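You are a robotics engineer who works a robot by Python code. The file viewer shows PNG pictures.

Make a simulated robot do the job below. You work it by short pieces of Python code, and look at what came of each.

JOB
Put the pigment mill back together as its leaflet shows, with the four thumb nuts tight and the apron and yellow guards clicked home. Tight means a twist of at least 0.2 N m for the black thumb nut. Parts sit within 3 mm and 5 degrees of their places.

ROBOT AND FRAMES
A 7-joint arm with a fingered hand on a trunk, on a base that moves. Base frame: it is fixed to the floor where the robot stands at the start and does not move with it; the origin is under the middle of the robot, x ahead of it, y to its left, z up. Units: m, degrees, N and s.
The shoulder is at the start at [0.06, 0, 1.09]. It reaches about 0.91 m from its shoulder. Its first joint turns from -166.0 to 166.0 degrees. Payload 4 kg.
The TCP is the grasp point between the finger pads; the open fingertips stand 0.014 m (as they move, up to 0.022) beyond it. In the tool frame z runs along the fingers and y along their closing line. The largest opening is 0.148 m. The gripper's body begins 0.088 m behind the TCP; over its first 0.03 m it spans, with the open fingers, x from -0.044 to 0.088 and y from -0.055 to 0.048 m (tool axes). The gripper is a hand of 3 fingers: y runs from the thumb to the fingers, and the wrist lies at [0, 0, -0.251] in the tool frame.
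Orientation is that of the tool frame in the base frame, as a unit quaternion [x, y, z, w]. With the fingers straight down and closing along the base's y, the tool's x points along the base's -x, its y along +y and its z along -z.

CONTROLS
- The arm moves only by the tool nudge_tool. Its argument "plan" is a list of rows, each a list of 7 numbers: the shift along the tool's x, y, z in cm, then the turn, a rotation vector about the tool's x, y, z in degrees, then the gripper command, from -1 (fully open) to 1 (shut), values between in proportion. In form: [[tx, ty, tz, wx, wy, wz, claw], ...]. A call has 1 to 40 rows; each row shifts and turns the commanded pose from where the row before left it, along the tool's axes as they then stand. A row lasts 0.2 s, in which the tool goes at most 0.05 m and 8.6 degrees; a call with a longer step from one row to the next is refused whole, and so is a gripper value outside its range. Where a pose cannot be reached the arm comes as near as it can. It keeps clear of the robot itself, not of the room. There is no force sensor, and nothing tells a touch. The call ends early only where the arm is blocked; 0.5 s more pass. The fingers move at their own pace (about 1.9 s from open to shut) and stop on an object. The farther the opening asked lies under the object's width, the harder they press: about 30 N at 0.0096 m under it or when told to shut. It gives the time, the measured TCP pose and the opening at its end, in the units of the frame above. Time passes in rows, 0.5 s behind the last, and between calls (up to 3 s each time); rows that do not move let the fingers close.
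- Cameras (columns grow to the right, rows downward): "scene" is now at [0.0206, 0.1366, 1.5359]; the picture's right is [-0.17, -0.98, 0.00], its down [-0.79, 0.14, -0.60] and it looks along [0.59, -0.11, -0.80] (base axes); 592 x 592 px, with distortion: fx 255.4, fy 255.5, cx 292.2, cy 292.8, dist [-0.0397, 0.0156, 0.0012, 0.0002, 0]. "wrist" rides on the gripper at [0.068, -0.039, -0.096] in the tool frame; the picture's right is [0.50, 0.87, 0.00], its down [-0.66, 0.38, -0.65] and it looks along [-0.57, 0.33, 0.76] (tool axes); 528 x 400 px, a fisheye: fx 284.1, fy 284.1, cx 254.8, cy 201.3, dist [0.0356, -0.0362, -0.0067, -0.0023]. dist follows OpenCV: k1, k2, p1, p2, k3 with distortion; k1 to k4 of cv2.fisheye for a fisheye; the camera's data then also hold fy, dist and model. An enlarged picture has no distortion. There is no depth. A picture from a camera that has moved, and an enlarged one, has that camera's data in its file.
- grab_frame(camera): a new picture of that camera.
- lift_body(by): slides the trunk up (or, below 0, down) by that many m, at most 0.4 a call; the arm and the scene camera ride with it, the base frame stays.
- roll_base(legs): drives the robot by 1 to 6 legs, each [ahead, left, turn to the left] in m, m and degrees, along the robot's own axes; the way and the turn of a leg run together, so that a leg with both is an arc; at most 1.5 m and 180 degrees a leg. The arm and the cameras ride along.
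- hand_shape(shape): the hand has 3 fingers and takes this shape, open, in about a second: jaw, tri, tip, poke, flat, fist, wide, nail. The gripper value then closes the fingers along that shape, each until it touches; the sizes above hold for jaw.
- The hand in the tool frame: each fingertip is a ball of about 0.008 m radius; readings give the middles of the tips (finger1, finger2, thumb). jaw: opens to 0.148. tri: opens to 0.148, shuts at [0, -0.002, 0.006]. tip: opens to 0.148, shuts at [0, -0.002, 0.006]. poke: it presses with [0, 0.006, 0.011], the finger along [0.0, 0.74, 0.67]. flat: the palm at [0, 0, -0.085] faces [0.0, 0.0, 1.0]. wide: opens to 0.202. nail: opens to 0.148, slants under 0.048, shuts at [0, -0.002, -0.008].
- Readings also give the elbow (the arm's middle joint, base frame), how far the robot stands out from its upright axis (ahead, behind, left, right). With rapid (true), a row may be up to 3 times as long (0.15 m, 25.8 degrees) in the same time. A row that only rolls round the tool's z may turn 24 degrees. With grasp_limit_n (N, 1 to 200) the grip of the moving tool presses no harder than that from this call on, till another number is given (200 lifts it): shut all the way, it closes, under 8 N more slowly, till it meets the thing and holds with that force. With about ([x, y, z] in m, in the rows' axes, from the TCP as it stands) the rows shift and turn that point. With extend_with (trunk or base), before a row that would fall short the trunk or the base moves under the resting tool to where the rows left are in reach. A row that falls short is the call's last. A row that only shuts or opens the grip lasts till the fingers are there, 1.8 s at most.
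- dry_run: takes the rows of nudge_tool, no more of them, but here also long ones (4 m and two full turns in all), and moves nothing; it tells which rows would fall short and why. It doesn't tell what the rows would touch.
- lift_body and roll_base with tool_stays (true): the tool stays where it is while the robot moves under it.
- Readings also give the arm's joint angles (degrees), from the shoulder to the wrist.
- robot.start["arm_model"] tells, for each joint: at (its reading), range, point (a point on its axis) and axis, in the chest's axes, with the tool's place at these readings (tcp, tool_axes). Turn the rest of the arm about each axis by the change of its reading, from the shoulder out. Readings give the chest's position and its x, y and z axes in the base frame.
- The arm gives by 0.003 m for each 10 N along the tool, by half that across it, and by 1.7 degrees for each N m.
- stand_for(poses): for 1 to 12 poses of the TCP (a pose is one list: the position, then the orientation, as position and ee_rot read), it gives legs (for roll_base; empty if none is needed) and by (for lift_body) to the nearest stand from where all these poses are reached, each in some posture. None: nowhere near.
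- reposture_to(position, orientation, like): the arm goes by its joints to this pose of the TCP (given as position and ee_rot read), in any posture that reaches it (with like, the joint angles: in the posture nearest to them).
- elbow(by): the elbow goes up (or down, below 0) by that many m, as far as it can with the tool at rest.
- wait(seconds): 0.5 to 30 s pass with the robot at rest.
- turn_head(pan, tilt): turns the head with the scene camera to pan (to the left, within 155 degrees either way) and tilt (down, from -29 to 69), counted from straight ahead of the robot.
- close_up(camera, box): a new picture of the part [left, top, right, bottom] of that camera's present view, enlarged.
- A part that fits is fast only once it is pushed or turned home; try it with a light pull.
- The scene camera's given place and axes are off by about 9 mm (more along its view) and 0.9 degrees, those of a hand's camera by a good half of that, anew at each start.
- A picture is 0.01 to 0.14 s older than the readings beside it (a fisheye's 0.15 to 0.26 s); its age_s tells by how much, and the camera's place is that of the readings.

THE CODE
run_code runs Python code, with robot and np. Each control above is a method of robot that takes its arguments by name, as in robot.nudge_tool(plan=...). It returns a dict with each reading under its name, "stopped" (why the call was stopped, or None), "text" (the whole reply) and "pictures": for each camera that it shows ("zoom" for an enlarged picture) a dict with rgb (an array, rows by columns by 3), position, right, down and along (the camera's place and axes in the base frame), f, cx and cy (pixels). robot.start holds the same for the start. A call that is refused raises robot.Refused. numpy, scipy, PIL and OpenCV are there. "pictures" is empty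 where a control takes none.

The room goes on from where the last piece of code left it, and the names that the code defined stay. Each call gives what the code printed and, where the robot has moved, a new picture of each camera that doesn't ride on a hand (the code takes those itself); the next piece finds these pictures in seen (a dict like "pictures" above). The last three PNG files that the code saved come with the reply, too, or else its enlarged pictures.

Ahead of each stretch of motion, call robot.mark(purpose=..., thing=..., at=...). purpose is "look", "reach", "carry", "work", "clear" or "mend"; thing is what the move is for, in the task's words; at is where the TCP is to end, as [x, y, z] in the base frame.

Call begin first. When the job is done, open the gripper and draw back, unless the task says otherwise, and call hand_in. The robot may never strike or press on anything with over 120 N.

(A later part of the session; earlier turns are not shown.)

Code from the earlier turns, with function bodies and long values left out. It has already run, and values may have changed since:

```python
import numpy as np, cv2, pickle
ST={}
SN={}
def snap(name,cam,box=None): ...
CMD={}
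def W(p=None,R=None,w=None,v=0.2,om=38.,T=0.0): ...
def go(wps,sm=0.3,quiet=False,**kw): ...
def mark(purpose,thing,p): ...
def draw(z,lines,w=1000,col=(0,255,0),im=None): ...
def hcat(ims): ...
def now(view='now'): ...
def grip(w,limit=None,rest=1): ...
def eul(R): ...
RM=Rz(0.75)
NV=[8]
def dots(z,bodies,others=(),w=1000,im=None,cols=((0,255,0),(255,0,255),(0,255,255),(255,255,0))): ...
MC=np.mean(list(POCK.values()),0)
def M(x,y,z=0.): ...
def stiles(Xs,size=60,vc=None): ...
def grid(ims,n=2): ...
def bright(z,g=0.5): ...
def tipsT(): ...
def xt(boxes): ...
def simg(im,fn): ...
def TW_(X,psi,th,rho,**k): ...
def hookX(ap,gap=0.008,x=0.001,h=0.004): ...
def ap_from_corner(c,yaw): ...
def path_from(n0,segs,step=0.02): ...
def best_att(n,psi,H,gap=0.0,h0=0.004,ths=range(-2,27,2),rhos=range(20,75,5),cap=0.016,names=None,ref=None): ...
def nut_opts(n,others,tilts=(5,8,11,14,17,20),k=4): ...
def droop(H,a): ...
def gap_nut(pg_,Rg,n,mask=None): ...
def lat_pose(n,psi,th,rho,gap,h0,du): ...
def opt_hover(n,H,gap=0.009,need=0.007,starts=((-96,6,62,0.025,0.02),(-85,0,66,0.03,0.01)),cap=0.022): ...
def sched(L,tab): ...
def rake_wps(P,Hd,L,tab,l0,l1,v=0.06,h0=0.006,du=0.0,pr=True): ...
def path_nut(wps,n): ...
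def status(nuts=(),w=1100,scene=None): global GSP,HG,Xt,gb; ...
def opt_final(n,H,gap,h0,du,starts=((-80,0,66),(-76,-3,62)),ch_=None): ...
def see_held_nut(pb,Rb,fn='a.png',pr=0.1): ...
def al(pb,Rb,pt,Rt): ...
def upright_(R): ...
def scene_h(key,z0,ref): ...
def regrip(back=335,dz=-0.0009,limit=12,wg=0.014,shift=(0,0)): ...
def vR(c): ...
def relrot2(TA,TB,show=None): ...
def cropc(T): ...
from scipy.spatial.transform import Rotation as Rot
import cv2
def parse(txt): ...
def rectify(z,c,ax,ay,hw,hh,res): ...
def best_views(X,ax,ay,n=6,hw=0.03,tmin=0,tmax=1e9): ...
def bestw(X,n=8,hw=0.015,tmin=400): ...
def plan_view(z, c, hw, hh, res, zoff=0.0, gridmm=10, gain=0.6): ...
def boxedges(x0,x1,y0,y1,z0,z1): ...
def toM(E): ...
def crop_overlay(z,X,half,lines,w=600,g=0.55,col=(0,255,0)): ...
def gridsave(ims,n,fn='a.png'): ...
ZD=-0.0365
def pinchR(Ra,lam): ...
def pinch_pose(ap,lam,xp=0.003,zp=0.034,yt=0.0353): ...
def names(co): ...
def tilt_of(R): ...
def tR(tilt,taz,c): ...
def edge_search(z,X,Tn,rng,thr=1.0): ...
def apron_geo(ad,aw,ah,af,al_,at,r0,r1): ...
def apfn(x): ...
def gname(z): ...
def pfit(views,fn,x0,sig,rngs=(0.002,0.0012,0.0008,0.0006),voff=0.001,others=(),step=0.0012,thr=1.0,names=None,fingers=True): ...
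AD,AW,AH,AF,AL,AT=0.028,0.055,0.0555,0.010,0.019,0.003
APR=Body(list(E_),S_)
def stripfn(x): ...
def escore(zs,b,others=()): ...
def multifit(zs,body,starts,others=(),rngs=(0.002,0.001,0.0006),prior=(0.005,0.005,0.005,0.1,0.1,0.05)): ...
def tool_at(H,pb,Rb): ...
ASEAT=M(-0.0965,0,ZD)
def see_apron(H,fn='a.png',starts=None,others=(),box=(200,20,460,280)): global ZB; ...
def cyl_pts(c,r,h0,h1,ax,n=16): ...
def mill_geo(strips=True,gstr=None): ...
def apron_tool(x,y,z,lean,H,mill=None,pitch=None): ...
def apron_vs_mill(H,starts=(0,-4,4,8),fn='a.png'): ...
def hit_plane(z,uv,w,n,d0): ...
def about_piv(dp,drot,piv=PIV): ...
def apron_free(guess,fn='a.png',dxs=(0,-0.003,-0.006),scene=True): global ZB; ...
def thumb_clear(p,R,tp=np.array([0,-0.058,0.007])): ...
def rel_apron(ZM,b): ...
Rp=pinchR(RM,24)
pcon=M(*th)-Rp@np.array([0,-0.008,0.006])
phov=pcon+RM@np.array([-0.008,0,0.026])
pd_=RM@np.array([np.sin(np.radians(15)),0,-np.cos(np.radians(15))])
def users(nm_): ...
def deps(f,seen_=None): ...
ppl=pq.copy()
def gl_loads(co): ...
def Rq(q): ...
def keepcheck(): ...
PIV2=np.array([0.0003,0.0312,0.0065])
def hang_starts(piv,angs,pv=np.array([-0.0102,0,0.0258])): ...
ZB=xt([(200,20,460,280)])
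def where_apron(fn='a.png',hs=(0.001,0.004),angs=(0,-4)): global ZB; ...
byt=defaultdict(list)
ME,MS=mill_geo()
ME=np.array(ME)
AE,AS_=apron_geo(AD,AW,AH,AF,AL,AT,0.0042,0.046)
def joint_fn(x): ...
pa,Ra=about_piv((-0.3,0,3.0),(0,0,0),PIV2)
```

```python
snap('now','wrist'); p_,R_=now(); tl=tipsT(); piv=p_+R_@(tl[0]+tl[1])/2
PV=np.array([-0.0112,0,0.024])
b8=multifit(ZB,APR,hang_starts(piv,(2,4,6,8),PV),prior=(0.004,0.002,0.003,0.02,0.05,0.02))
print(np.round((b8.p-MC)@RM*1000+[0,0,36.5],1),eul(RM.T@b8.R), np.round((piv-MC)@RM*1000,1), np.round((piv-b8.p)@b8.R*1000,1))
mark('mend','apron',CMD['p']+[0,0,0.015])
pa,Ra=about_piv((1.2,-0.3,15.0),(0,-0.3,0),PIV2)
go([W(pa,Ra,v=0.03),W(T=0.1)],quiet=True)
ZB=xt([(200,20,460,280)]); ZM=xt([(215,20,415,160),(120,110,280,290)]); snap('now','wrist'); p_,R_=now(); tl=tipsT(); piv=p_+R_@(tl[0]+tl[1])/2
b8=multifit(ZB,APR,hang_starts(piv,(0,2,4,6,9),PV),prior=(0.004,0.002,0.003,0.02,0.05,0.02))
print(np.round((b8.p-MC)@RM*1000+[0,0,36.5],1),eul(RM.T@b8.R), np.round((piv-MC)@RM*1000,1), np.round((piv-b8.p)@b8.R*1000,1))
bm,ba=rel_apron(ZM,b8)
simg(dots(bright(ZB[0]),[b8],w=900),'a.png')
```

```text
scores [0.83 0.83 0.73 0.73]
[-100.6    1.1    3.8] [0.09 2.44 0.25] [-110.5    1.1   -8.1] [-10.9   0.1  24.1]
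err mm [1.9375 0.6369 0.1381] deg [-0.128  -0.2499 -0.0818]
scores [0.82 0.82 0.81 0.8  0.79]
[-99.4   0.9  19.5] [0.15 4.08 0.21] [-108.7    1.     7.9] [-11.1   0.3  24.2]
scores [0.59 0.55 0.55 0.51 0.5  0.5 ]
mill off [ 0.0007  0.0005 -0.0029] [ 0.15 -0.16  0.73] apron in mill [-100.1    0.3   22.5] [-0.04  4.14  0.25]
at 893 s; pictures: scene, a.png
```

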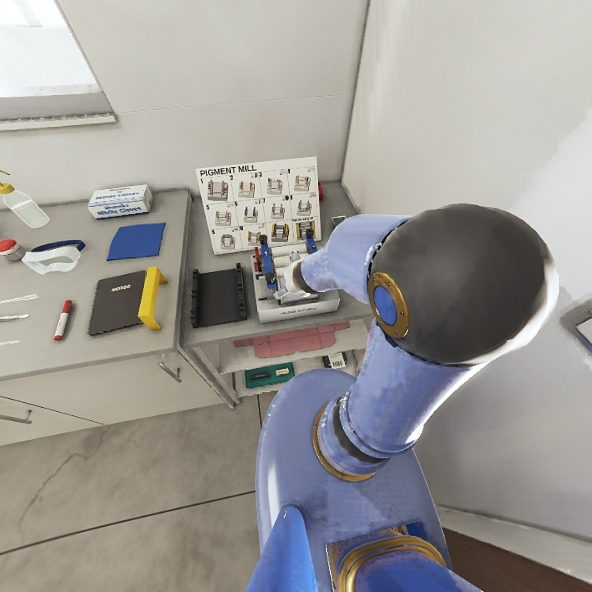

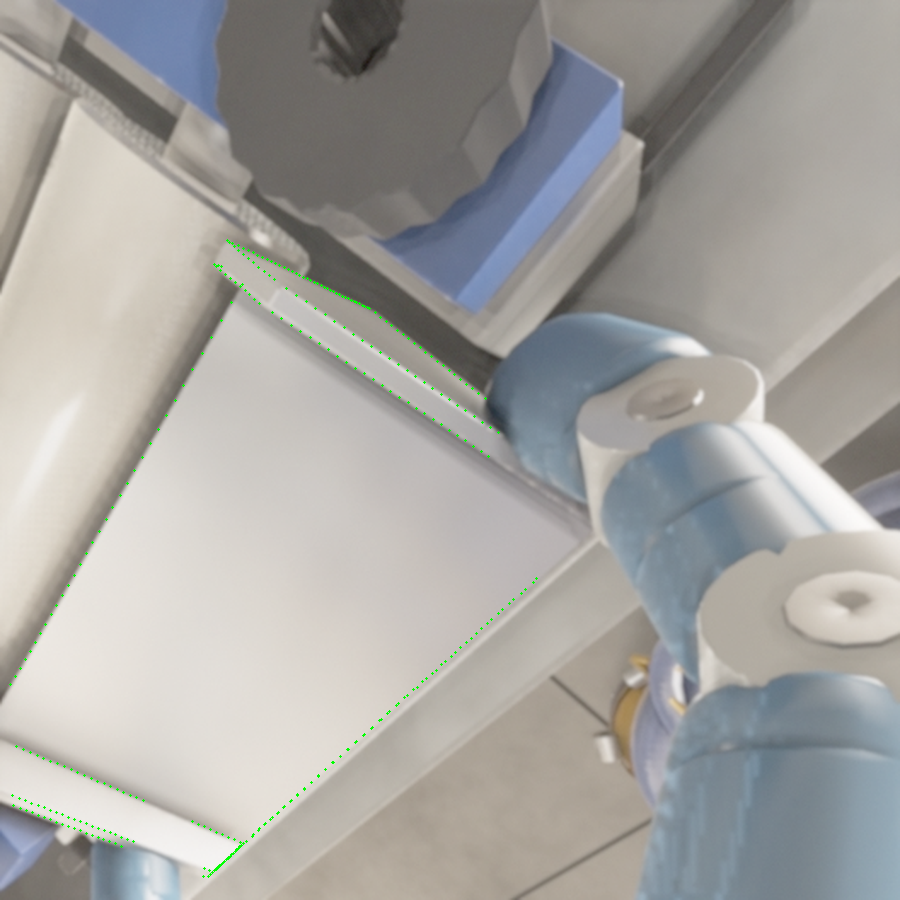

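```python
mark('mend','apron',CMD['p']+[0.001,0,-0.021])
pa,Ra=about_piv((1.0,-0.6,-6.0),(-0.1,-0.8,-0.1),PIV2); pb_,Rb_=about_piv((1.0,-0.6,-13),(-0.1,-0.8,-0.1),PIV2); pc_,Rc_=about_piv((1.4,-0.6,-22),(-0.1,-0.5,-0.1),PIV2)
go([W(pa,Ra,v=0.025),W(pb_,Rb_,v=0.02),W(pc_,Rc_,v=0.02),W(T=0.1)])
b8,SB6=where_apron(hs=(0.001,0.004),angs=(0,-5))
```

```text
err mm [-2.7587 -0.93    3.3562] deg [-0.5055 -0.1418 -0.4667]
t 895.4 stopped None p [ 0.5967 -0.1919  0.9681] z [ 0.6107  0.0009 -0.7919] y [-0.7919 -0.0101 -0.6106] w 0.1183 jaw
  q [47.4, 4.6, 58.3, 146.7, -124.3, 11.7, -49.7] elbow [ 0.2529 -0.2445  1.4247] tips [[0.06, 0.0261, 0.007], [-0.0611, 0.0294, 0.0071], [-0.0007, -0.0624, 0.0076]]
scores [0.59 0.58 0.5  0.48 0.43 0.42]
read frame [-97.9  -1.4   3.4] [-0.59  1.32  0.21]
scores [0.76 0.76 0.76 0.74 0.74 0.52]
mill off [ 0.0009  0.0001 -0.0005] [ 0.09 -0.3   0.68] apron in mill [-98.9  -1.7   4.3] [-0.49  1.45  0.31]
tips in apron [[-9.7, -59.5, 22.0], [-11.2, 61.6, 20.3], [59.9, 0.4, 77.4]] thumb (array([-36.2,   0. ,  42.9]), [np.float64(4.5), np.float64(19.0)]) err [-1.8789 -0.2937  2.8554]
at 897 s; pictures: scene, a.png
```

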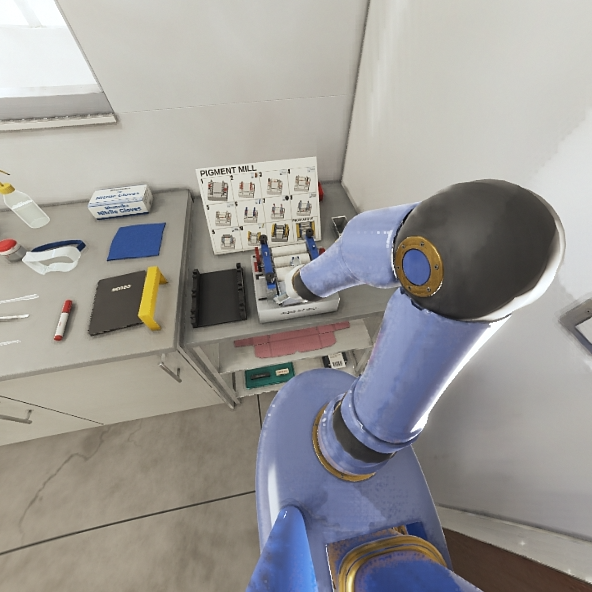

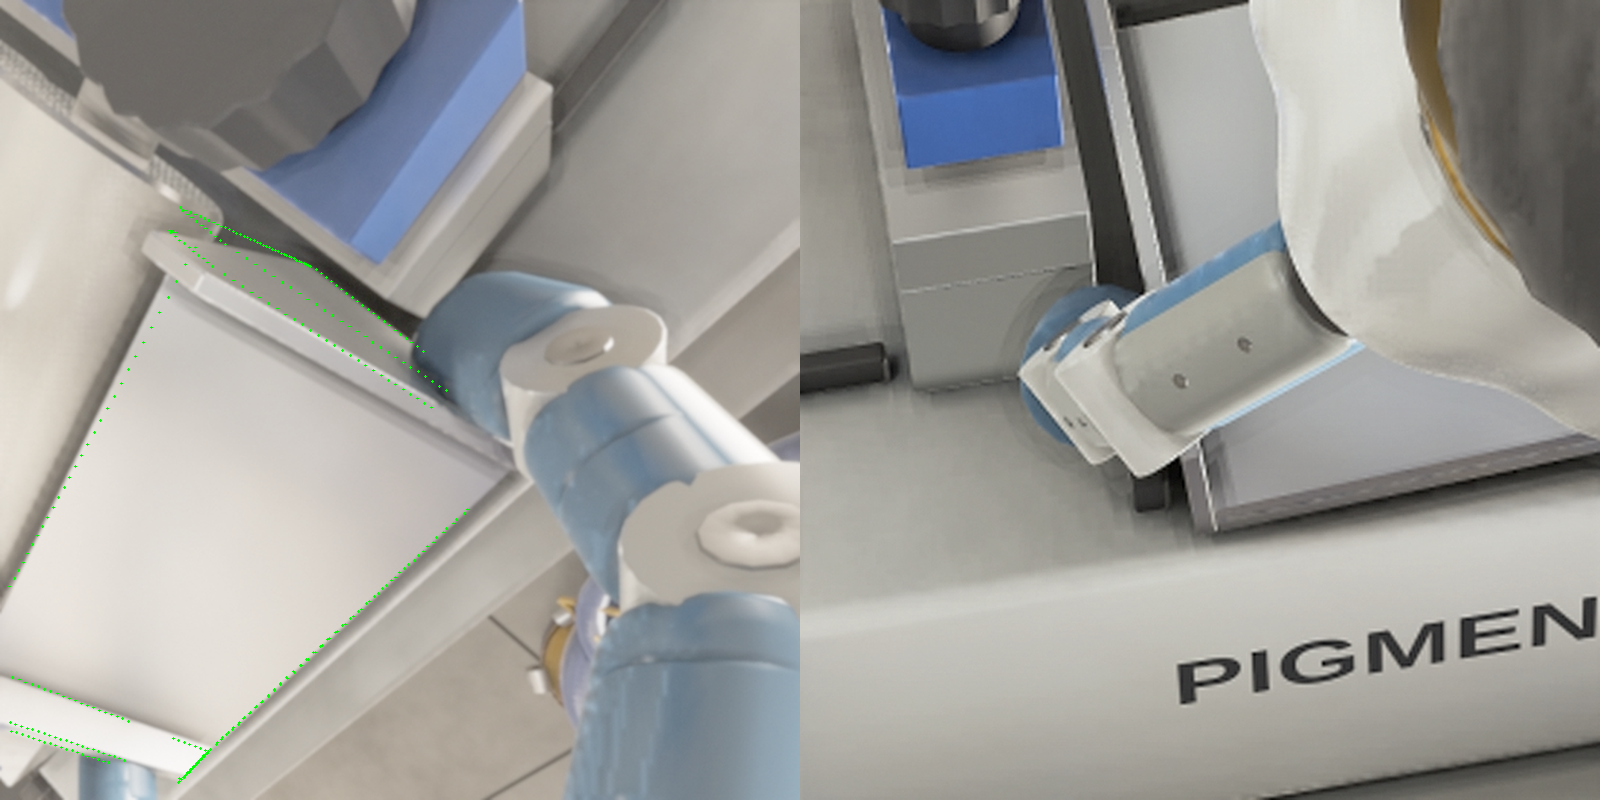

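```python
st_=[(ASEAT+RM@np.array([dx_,dy_,0.0045]),RM@Rot.from_euler('xy',[ro_,a_],degrees=True).as_matrix()) for dx_ in (-0.001,-0.003) for dy_ in (-0.001,-0.0025) for a_ in (0,3) for ro_ in (-4,)]
b8=multifit(ZB,APR,st_,prior=(0.004,0.003,0.003,0.05,0.05,0.03))
snap('now','wrist'); p_,R_=now()
print(np.round((b8.p-MC)@RM*1000+[0,0,36.5],1),eul(RM.T@b8.R))
ZM=xt([(215,20,415,160),(120,110,280,290)]); bm,ba=rel_apron(ZM,b8)
cor=np.array([[sx*0.028,sy*0.055,0] for sx in (1,-1) for sy in (1,-1)])
print('bottom corners',np.round((ba.p+cor@ba.R.T-bm.p)@bm.R*1000+[0,0,36.5],1).tolist())
print('tips in apron',np.round((p_+tipsT()@R_.T-b8.p)@b8.R*1000,1).tolist())
simg(dots(bright(ZB[0]),[b8],w=900),'a.png')
```

```text
scores [0.81 0.81 0.81 0.8  0.8  0.8 ]
[-97.8  -1.7   4.5] [-4.07  0.83  0.39]
scores [0.77 0.76 0.75 0.74 0.55 0.53]
mill off [ 0.0009  0.0001 -0.0005] [ 0.07 -0.31  0.66] apron in mill [-98.8  -2.1   5.5] [-4.18  1.03  0.5 ]
bottom corners [[-71.4, 53.0, 1.0], [-70.3, -56.7, 9.0], [-127.4, 52.5, 2.0], [-126.3, -57.2, 10.0]]
tips in apron [[-9.7, -60.4, 17.4], [-10.8, 60.6, 23.0], [60.6, -4.1, 75.7]]
at 899 s; pictures: a.png
```

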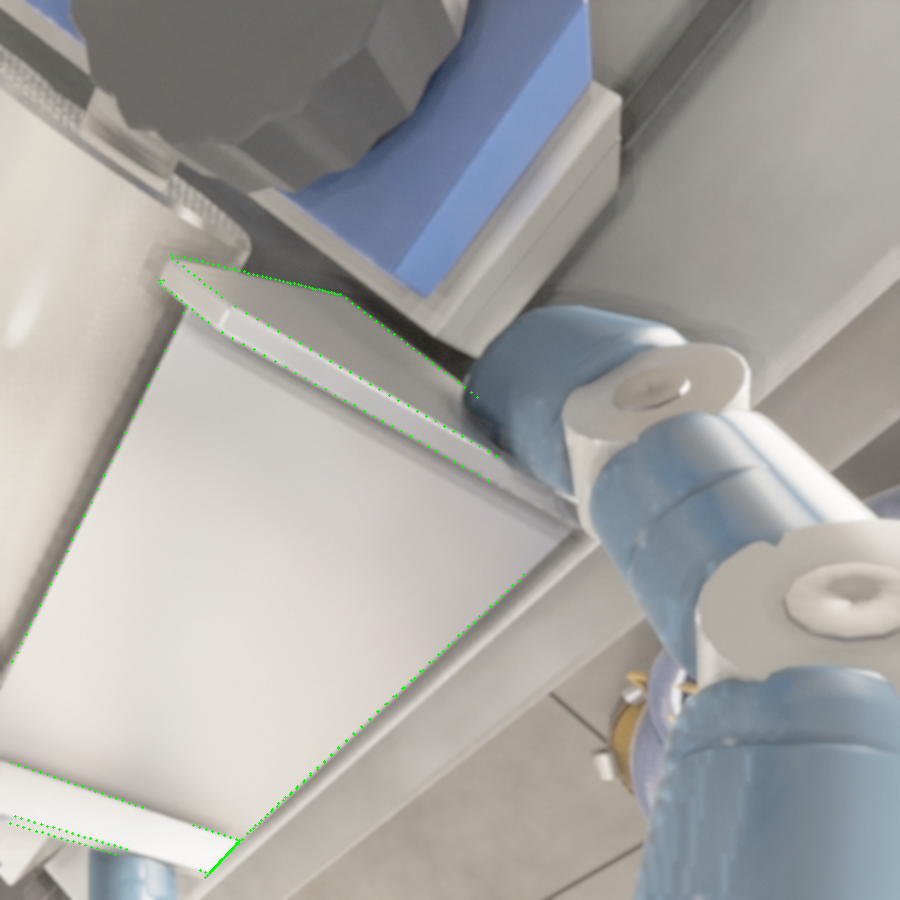

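```python
mark('mend','apron',CMD['p']+[0,0.001,0.013])
pa,Ra=about_piv((0.3,0.8,13.0),(2.6,0.3,-0.2),PIV2)
go([W(pa,Ra,v=0.025,om=10),W(T=0.2)],quiet=True)
def hover_apron(rolls=(0,-1.5,1.5),angs=(1,4),fn='a.png'):
    global ZB
    ZB=xt([(200,20,460,280)]); ZM=xt([(215,20,415,160),(120,110,280,290)]); snap('now','wrist'); p_,R_=now(); tl=tipsT(); piv=p_+R_@(tl[0]+tl[1])/2
    st_=[]
    for ro_ in rolls:
        for a_ in angs:
            Rr=RM@Rot.from_euler('xy',[ro_,a_],degrees=True).as_matrix(); st_.append((piv-Rr@PV,Rr))
    b=multifit(ZB,APR,st_,prior=(0.004,0.003,0.003,0.04,0.05,0.03))
    print('read',np.round((b.p-MC)@RM*1000+[0,0,36.5],1),eul(RM.T@b.R),'tips in apron',np.round((p_+tl@R_.T-b.p)@b.R*1000,1).tolist())
    bm,ba=rel_apron(ZM,b)
    print('bottom corners',np.round((ba.p+cor@ba.R.T-bm.p)@bm.R*1000+[0,0,36.5],1).tolist())
    SB=stiles([M(-0.115,0.05,-0.025)],size=24)
    simg(hcat([dots(bright(ZB[0]),[b],w=800),draw(bright(SB[0],0.8),[],w=800)]),fn)
    return b,bm,ba
PV=np.array([-0.0104,0,0.0215])
b8,bm,ba=hover_apron()
```

```text
err mm [-0.7188 -0.9698 -1.0213] deg [-0.2416  0.1198 -0.4223]
scores [0.82 0.82 0.73 0.7  0.7  0.56]
read [-98.3   0.5  11.2] [-0.01  6.64 -0.17] tips in apron [[-8.8, -60.5, 20.2], [-10.7, 61.0, 23.9], [55.9, -2.1, 84.4]]
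scores [0.71 0.71 0.69 0.69 0.56 0.48]
mill off [ 0.0009  0.0002 -0.0013] [-0.01 -0.39  0.61] apron in mill [-99.3   0.1  13. ] [ 0.    7.02 -0.01]
bottom corners [[-71.5, 55.1, 9.6], [-71.5, -54.9, 9.6], [-127.1, 55.1, 16.4], [-127.1, -54.9, 16.4]]
at 904 s; pictures: scene, a.png
```

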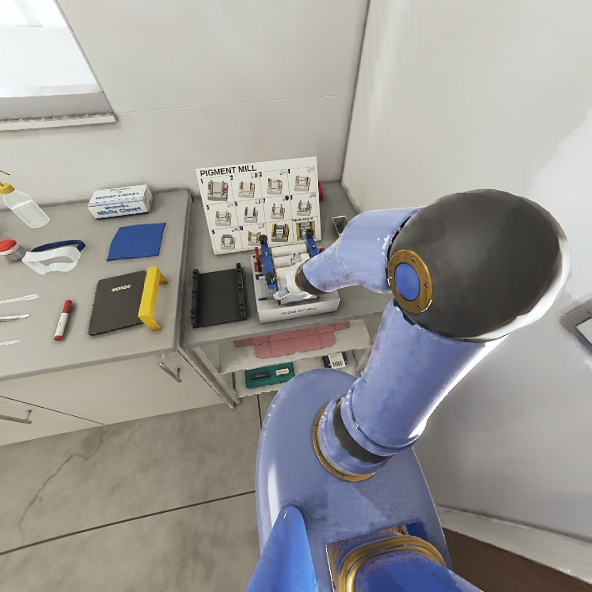

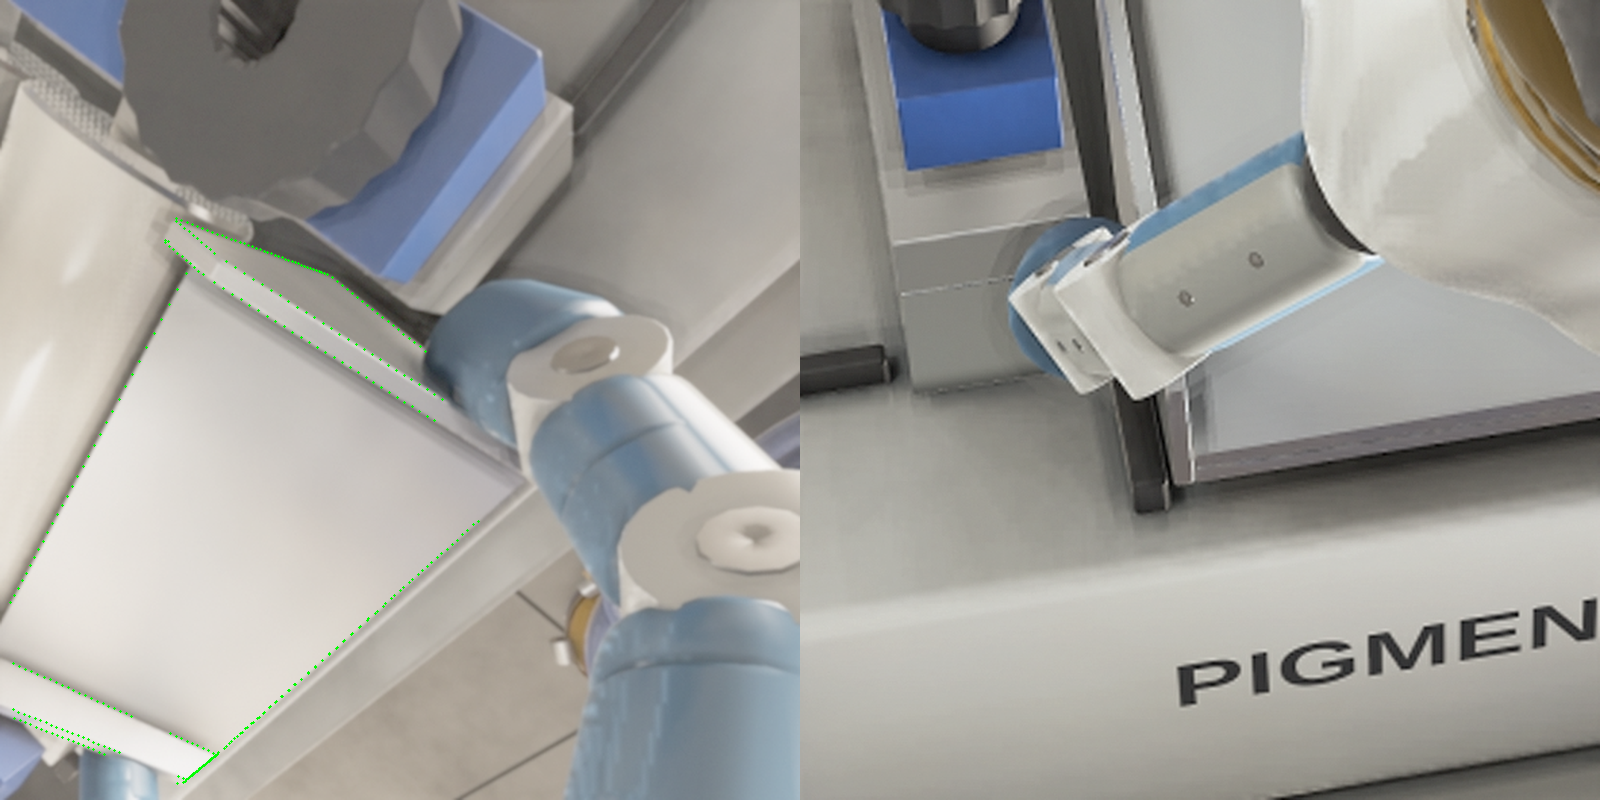

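```python
mark('mend','apron',CMD['p']+[0,0,-0.0135])
pb_,Rb_=about_piv((0,0.1,-6),(0,0,0),PIV2); pc_,Rc_=about_piv((0.0,0.1,-13.5),(0,0,0),PIV2)
go([W(pb_,Rb_,v=0.02),W(pc_,Rc_,v=0.02),W(T=0.1)])
b8,bm,ba=hover_apron(rolls=(0,-3,3),angs=(0,3))
```

```text
err mm [-0.3022 -0.0318  1.6787] deg [-0.2416  0.1198 -0.4223]
t 906.0 stopped None p [ 0.5996 -0.1913  0.9658] z [ 0.6028  0.0389 -0.797 ] y [-0.7979  0.0224 -0.6024] w 0.1193 jaw
  q [51.4, 5.9, 60.3, 146.3, -132.8, 9.7, -41.8] elbow [ 0.2558 -0.255   1.4233] tips [[0.061, 0.0282, 0.007], [-0.0606, 0.0288, 0.0073], [-0.0007, -0.0624, 0.0076]]
scores [0.83 0.82 0.61 0.61 0.61 0.59]
read [-97.7   1.    0.9] [ 0.12  0.81 -0.37] tips in apron [[-9.8, -60.8, 18.8], [-10.2, 60.7, 23.4], [62.1, -1.4, 76.5]]
scores [0.77 0.77 0.72 0.65 0.56 0.36]
mill off [-0.0003  0.001  -0.0004] [-0.04  0.15  0.71] apron in mill [-97.2  -0.1   1. ] [ 0.18  0.56 -0.32]
bottom corners [[-68.9, 54.7, 0.9], [-69.5, -55.3, 0.6], [-124.9, 55.1, 1.5], [-125.5, -54.9, 1.2]]
at 909 s; pictures: scene, a.png
```

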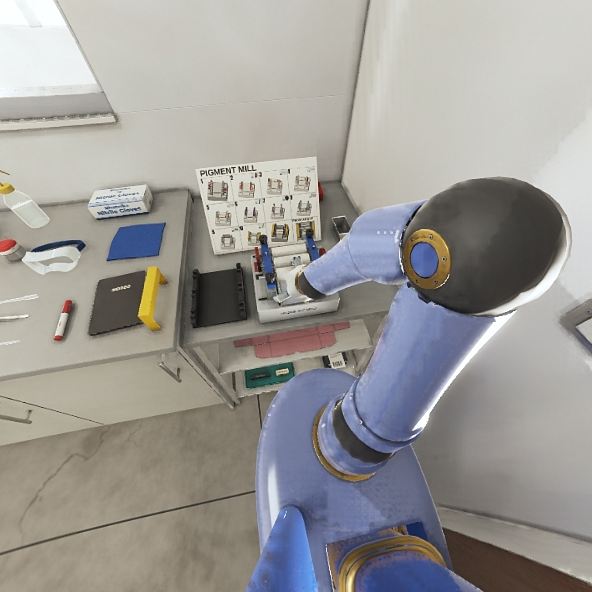

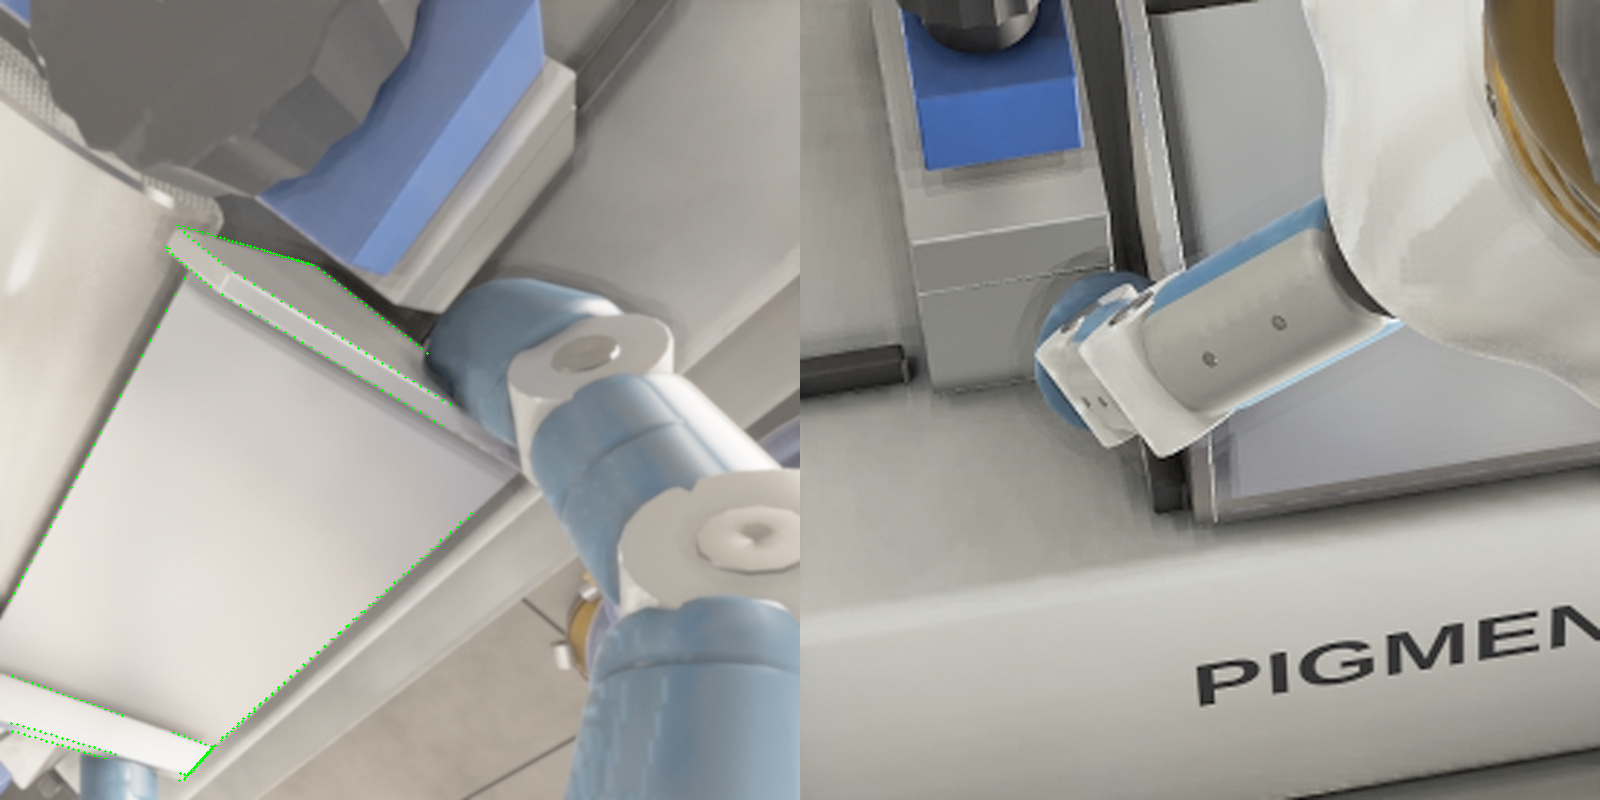

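```python
mark('mend','apron',pcon)
grip(0.138,200,rest=0)
snap('now','wrist'); p_,R_=now(); print('err after release',(p_-CMD['p'])*1000)
wps=[W(CMD['p']+[-0.002,0,0.014],pinchR(RM,32.5),w=0.138,v=0.06,om=20),W(CMD['p']+[-0.010,0.001,0.026],pinchR(RM,27),w=0.138,v=0.06,om=20),W(phov,Rp,w=0.0,v=0.04,om=20),W(pcon-pd_*0.016,Rp,w=0.0,T=1.3),W(T=0.3)]
go(wps)
BX=[(269,288,293,312),(303,283,327,307),(267,269,291,293)]
def sboxes(BX):
    out=[]
    for i_,bx in enumerate(BX):
        NV[0]+=0
        out.append(snap('sb%d_%d'%(int(ST['t']*10),i_),'scene',list(bx)))
    return out
SA0=sboxes(BX)
ZP0=xt([(200,0,400,150)])
simg(hcat([draw(bright(z_,0.8),[],w=640) for z_ in SA0]),'b.png')
simg(draw(bright(ZP0[0]),[],w=900),'a.png')
```

```text
t 910.8 width 0.1366 r [0.0769 0.0771 0.0771] z [0.0064 0.0059 0.0069] None
err after release [-0.8351  1.0949  0.8331]
err mm [-1.1273  0.0489  0.7273] deg [-0.2355 -0.116  -0.2606]
t 914.9 stopped None p [ 0.5772 -0.1908  0.9747] z [ 0.4086 -0.0003 -0.9127] y [-0.9127 -0.0095 -0.4085] w 0.0422 jaw
  q [75.0, 19.4, 91.9, 138.8, -58.4, 29.2, -118.5] elbow [ 0.2637 -0.3325  1.4095] tips [[0.0239, 0.014, 0.0054], [-0.024, 0.014, 0.0063], [0.0002, -0.0318, 0.006]]
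at 916 s; pictures: scene, b.png, a.png
```

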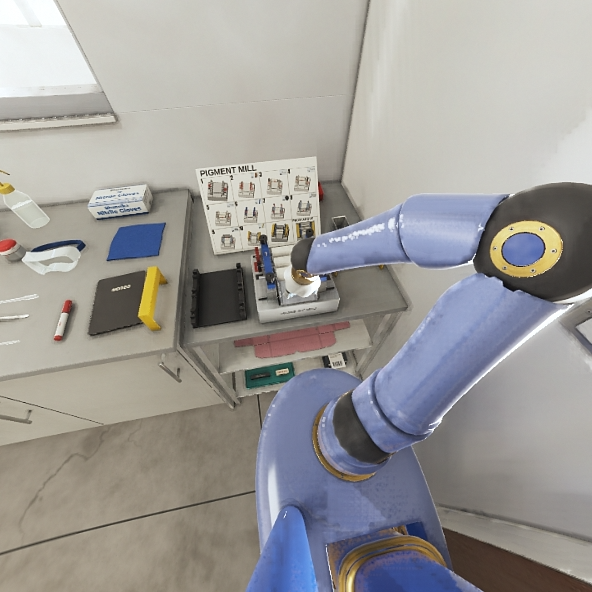

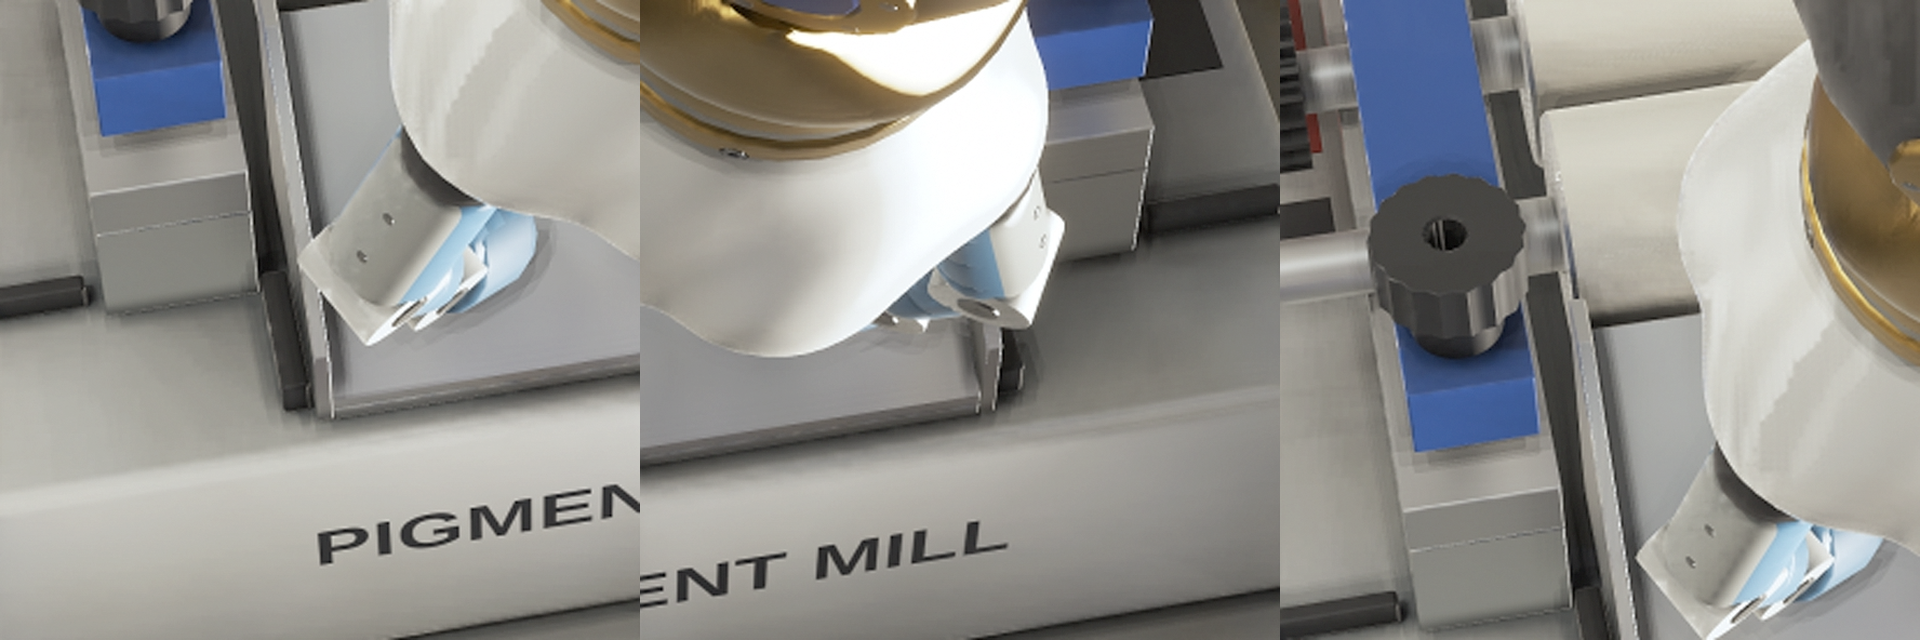

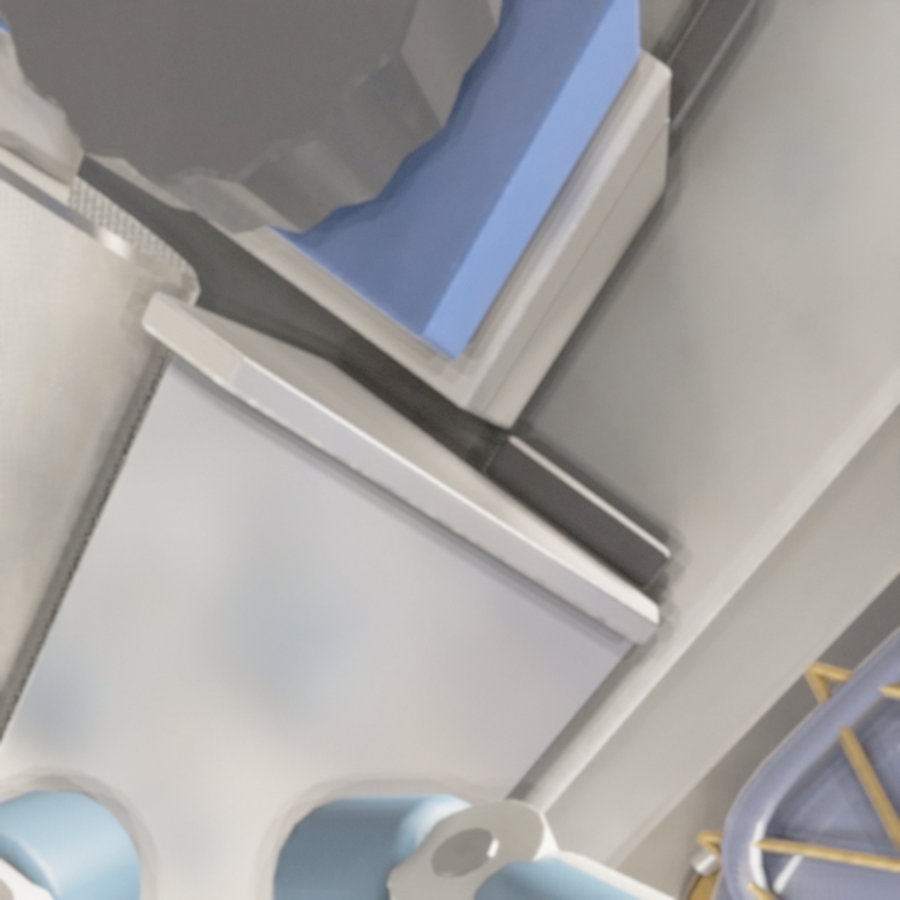

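```python
pd2=RM@np.array([np.sin(np.radians(11)),0,-np.cos(np.radians(11))])
pst=pcon+RM@np.array([0.001,0,0.001])
wps=[W(pst-pd2*0.004,Rp,w=0.0,v=0.04),W(pst+pd2*0.019,Rp,w=0.0,v=0.03),W(T=0.3)]
go(wps)
SA1=sboxes(BX)
ZP1=xt([(200,0,400,150)])
snap('now','wrist'); p_,R_=now(); e_=(p_-CMD['p'])@R_; print('err tool',e_*1000,'force',e_*np.array([6667,6667,3333]),'tips in mill',np.round((p_+tipsT()@R_.T-MC)@RM*1000,1).tolist())
def shift_of(A,B,box):
    l,t,r,b_=box; a=cv2.cvtColor(A['rgb'],cv2.COLOR_RGB2GRAY).astype(np.float32); c=cv2.cvtColor(B['rgb'],cv2.COLOR_RGB2GRAY).astype(np.float32)
    s=A['rgb'].shape[1]/640; l,t,r,b_=[int(v*s) for v in box]
    res=cv2.matchTemplate(c[max(t-25,0):b_+25,max(l-25,0):r+25],a[t:b_,l:r],cv2.TM_CCOEFF_NORMED); _,mx,_,loc=cv2.minMaxLoc(res)
    x,y=loc; dx=dy=0
    if 0<x<res.shape[1]-1: dx=0.5*(res[y,x-1]-res[y,x+1])/(res[y,x-1]-2*res[y,x]+res[y,x+1])
    if 0<y<res.shape[0]-1: dy=0.5*(res[y-1,x]-res[y+1,x])/(res[y-1,x]-2*res[y,x]+res[y+1,x])
    return np.round([(x+dx-(l-max(l-25,0)))/s,(y+dy-(t-max(t-25,0)))/s,mx],2)
print('apron corner',shift_of(SA0[0],SA1[0],(318,370,440,428)),'text',shift_of(SA0[0],SA1[0],(310,490,600,570)),'rail',shift_of(SA0[0],SA1[0],(60,170,240,320)))
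simg(grid([draw(bright(z_,0.8),[],w=640) for z_ in SA0+SA1],3),'b.png')
simg(hcat([draw(bright(ZP0[0]),[],w=900),draw(bright(ZP1[0]),[],w=900)]),'a.png')
```

```text
STOPPED t: 918.7
position: [0.6073, -0.0698, 0.9581]
ee_rot: [0.759, -0.613, 0.138, -0.167]
width: 0.0
shape: jaw
fingertips: [[0.0052, 0.0032, 0.0063], [-0.0043, 0.0024, 0.0055], [0.0003, -0.0049, 0.0054]]
joint angles: [65.6, 16.8, 80.7, 139.9, -63.2, 24.0, -113.5]
elbow: [0.3306, -0.2495, 1.4132]
joints allow a turn about the tool's z of: [320.0, -70.0]
trunk travel left (down, up): [-0.526, 0.064]
robot x, y, heading: [0.1816, -0.2036, 11.3]
stands out: [0.475, 0.341, 0.325, 0.311]
chest position: [0.1827, -0.1997, 1.0892]
chest axes: [[0.9801, 0.1985, 0.0006], [-0.1985, 0.9801, -0.0001], [-0.0006, 0.0, 1.0]]
head pan, tilt: [-10.1, 53.0]
stopped in row 9: the arm was blocked; the commanded pose is now the measured one
err mm [-5.9467  1.2743 17.233 ] deg [-0.2599 -1.0408 -0.1595]
t 918.7 stopped stopped in row 9: the arm was blocked; the commanded pose is now the measured one p [ 0.5812 -0.1895  0.9581] z [ 0.4232  0.     -0.906 ] y [-0.906  -0.0113 -0.4232] w 0.0 jaw
  q [65.6, 16.8, 80.7, 139.9, -63.2, 24.0, -113.5] elbow [ 0.2742 -0.3104  1.4132] tips [[0.0052, 0.0032, 0.0063], [-0.0043, 0.0024, 0.0055], [0.0003, -0.0049, 0.0054]]
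err tool [ -0.8747  -2.4475 -16.9115] force [ -5.8317 -16.3172 -56.3661] tips in mill [[-105.9, -4.3, -6.6], [-105.5, 5.3, -5.6], [-98.9, 0.7, -2.4]]
apron corner [ 0.05 -2.28  0.99] text [ 0.15 -2.08  1.  ] rail [ 0.2  -2.18  0.99]
at 919 s; pictures: scene, b.png, a.png
```

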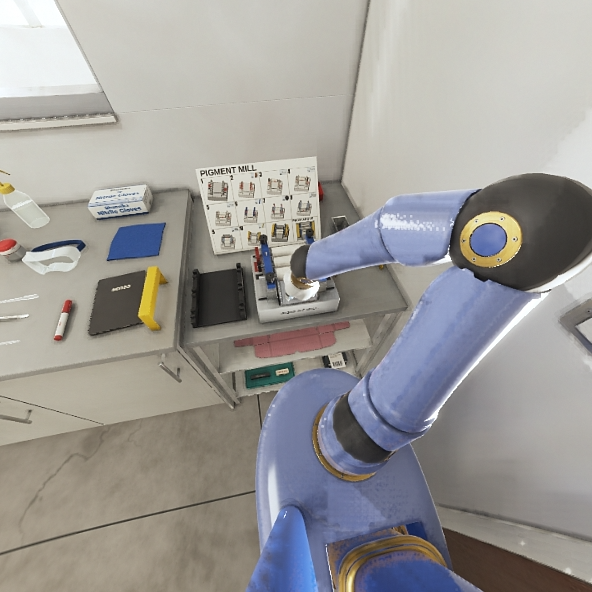

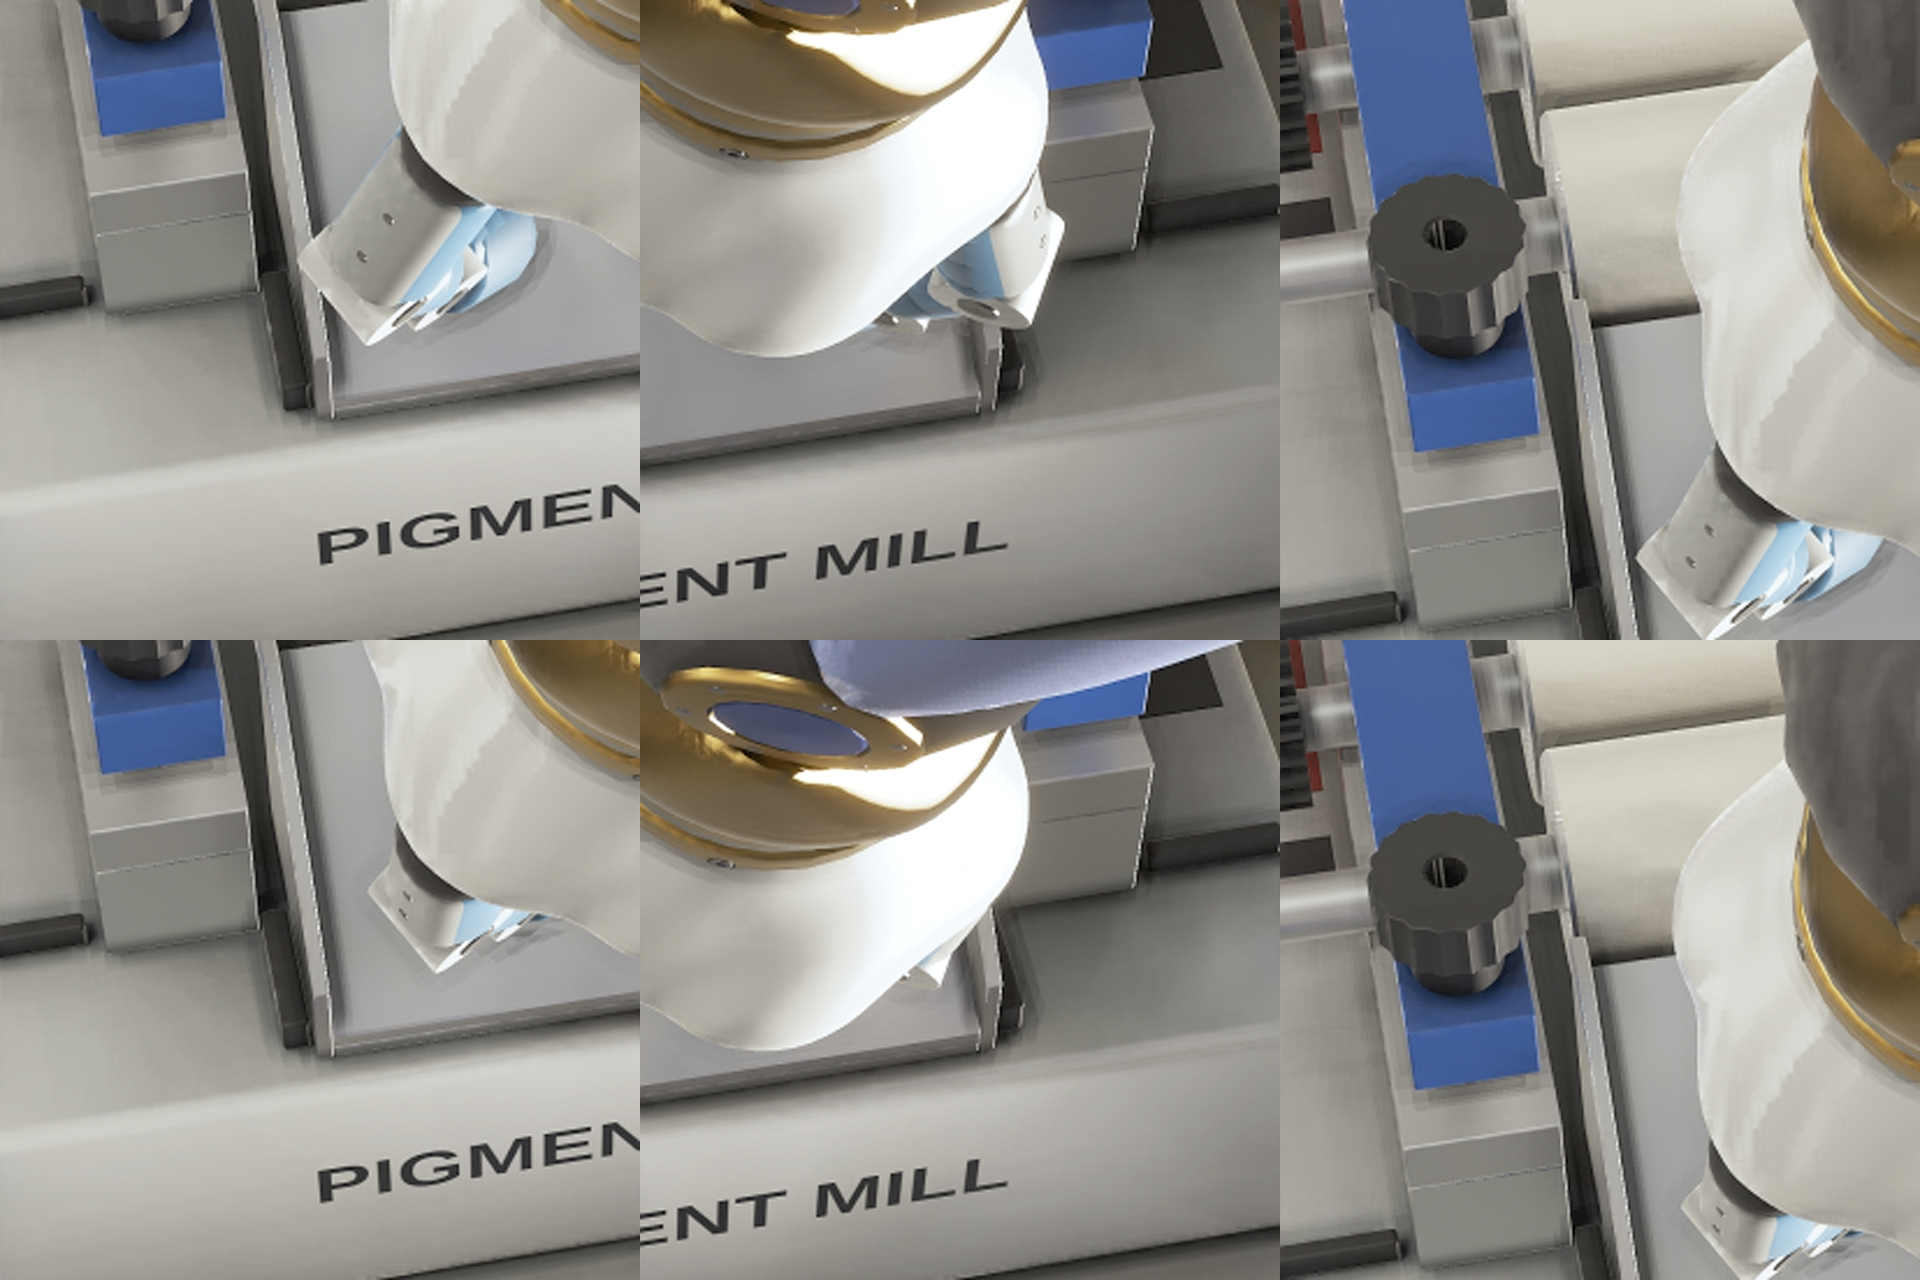

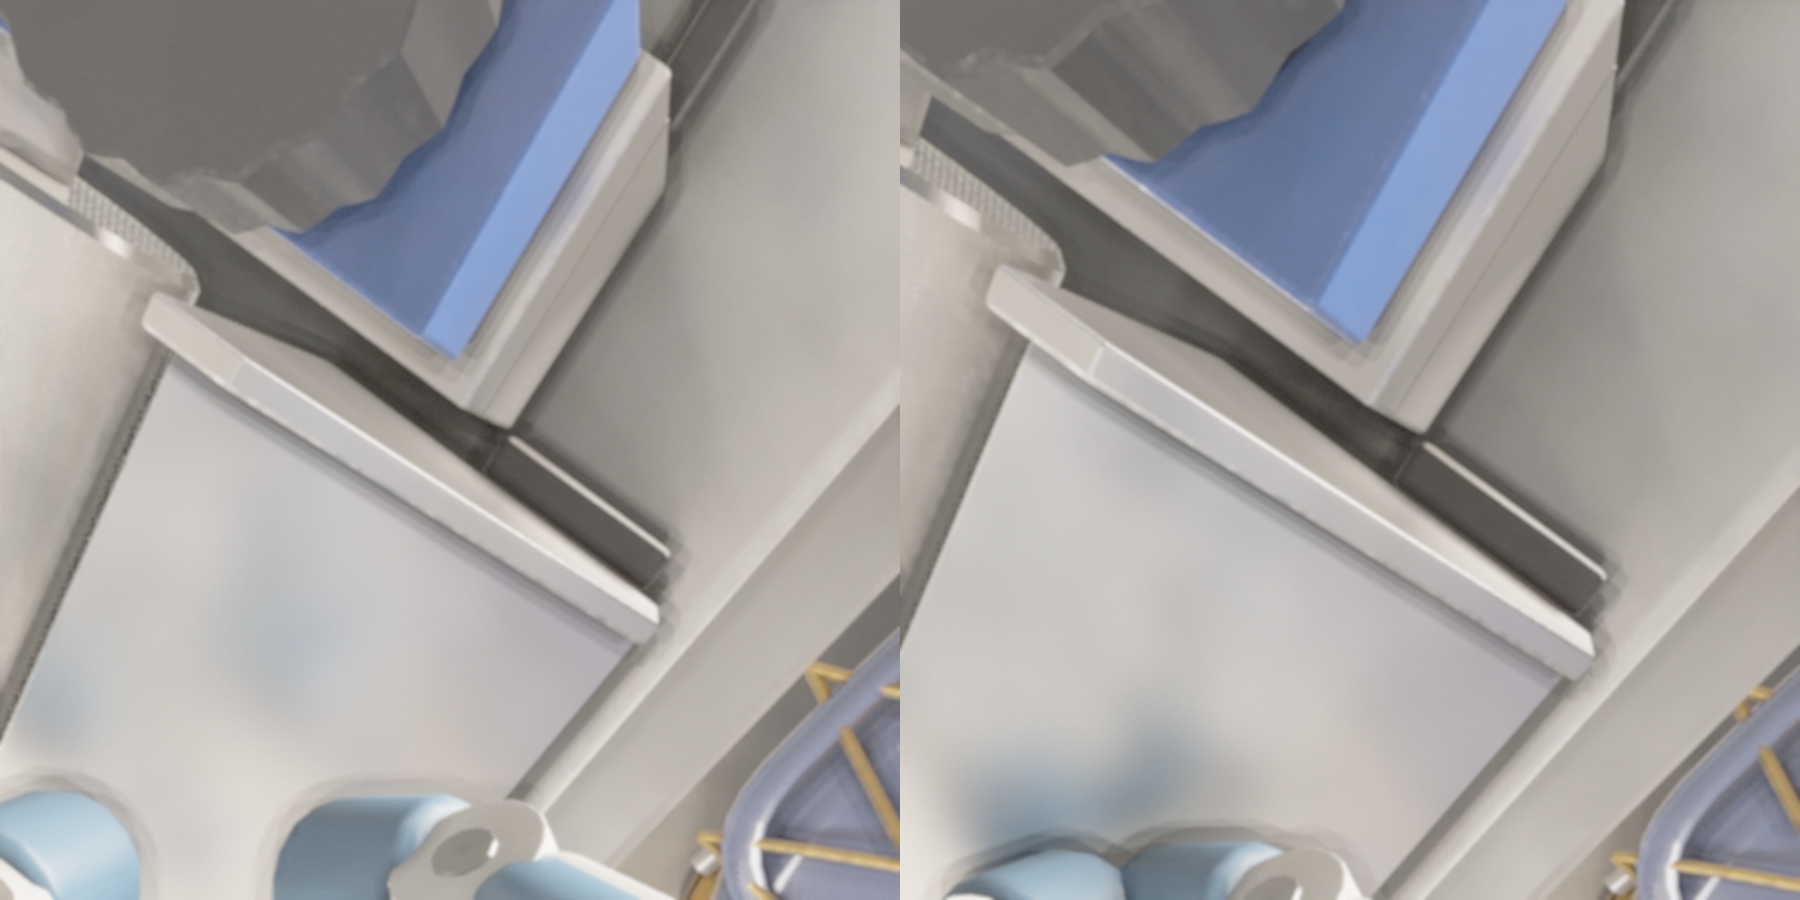

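```python
snap('now','wrist'); CMD['p'],CMD['R']=now()
mark('work','apron',ppl)
wps=[W(pcon-pd_*0.010,Rp,w=0.0,v=0.06),W(phov,Rp,w=0.138,v=0.06),W(phov+[0.004,0,0.0],pinchR(RM,27),w=0.138,T=1.0),W(ppl+[-0.012,0,0.010],pinchR(RM,31.5),w=0.138,v=0.04,om=20),W(T=0.1)]
go(wps[:4])
snap('now','wrist'); p_,R_=now()
ZB=xt([(200,20,460,280)]); b6=multifit(ZB,APR,[(ASEAT+[d_,0,0.001],RM) for d_ in (-0.002,0,0.002)],prior=(0.003,0.003,0.003,0.01,0.01,0.01))
print('tips in apron',np.round((p_+tipsT()@R_.T-b6.p)@b6.R*1000,1).tolist(), (b6.p-ASEAT)*1000,(p_-CMD['p'])*1000)
```

```text
err mm [-0.9031  0.2687  1.3633] deg [0.3031 0.0394 0.1443]
t 921.4 stopped None p [ 0.5939 -0.1902  0.9819] z [ 0.5218  0.0127 -0.8529] y [-0.8529 -0.0105 -0.522 ] w 0.1357 jaw
  q [79.4, 8.6, 91.3, 141.7, -63.0, 14.4, -112.8] elbow [ 0.2464 -0.2731  1.4233] tips [[0.066, 0.0381, 0.0063], [-0.0662, 0.0377, 0.0062], [0.0, -0.0762, 0.0063]]
scores [0.84 0.84 0.6 ]
tips in apron [[-27.5, -66.0, 35.2], [-28.2, 66.2, 36.1], [69.1, 0.5, 95.9]] [0.0748 0.6857 0.916 ] [-1.9329  0.6428  1.6393]
at 921 s; pictures: scene, 2268_zoom.png
```

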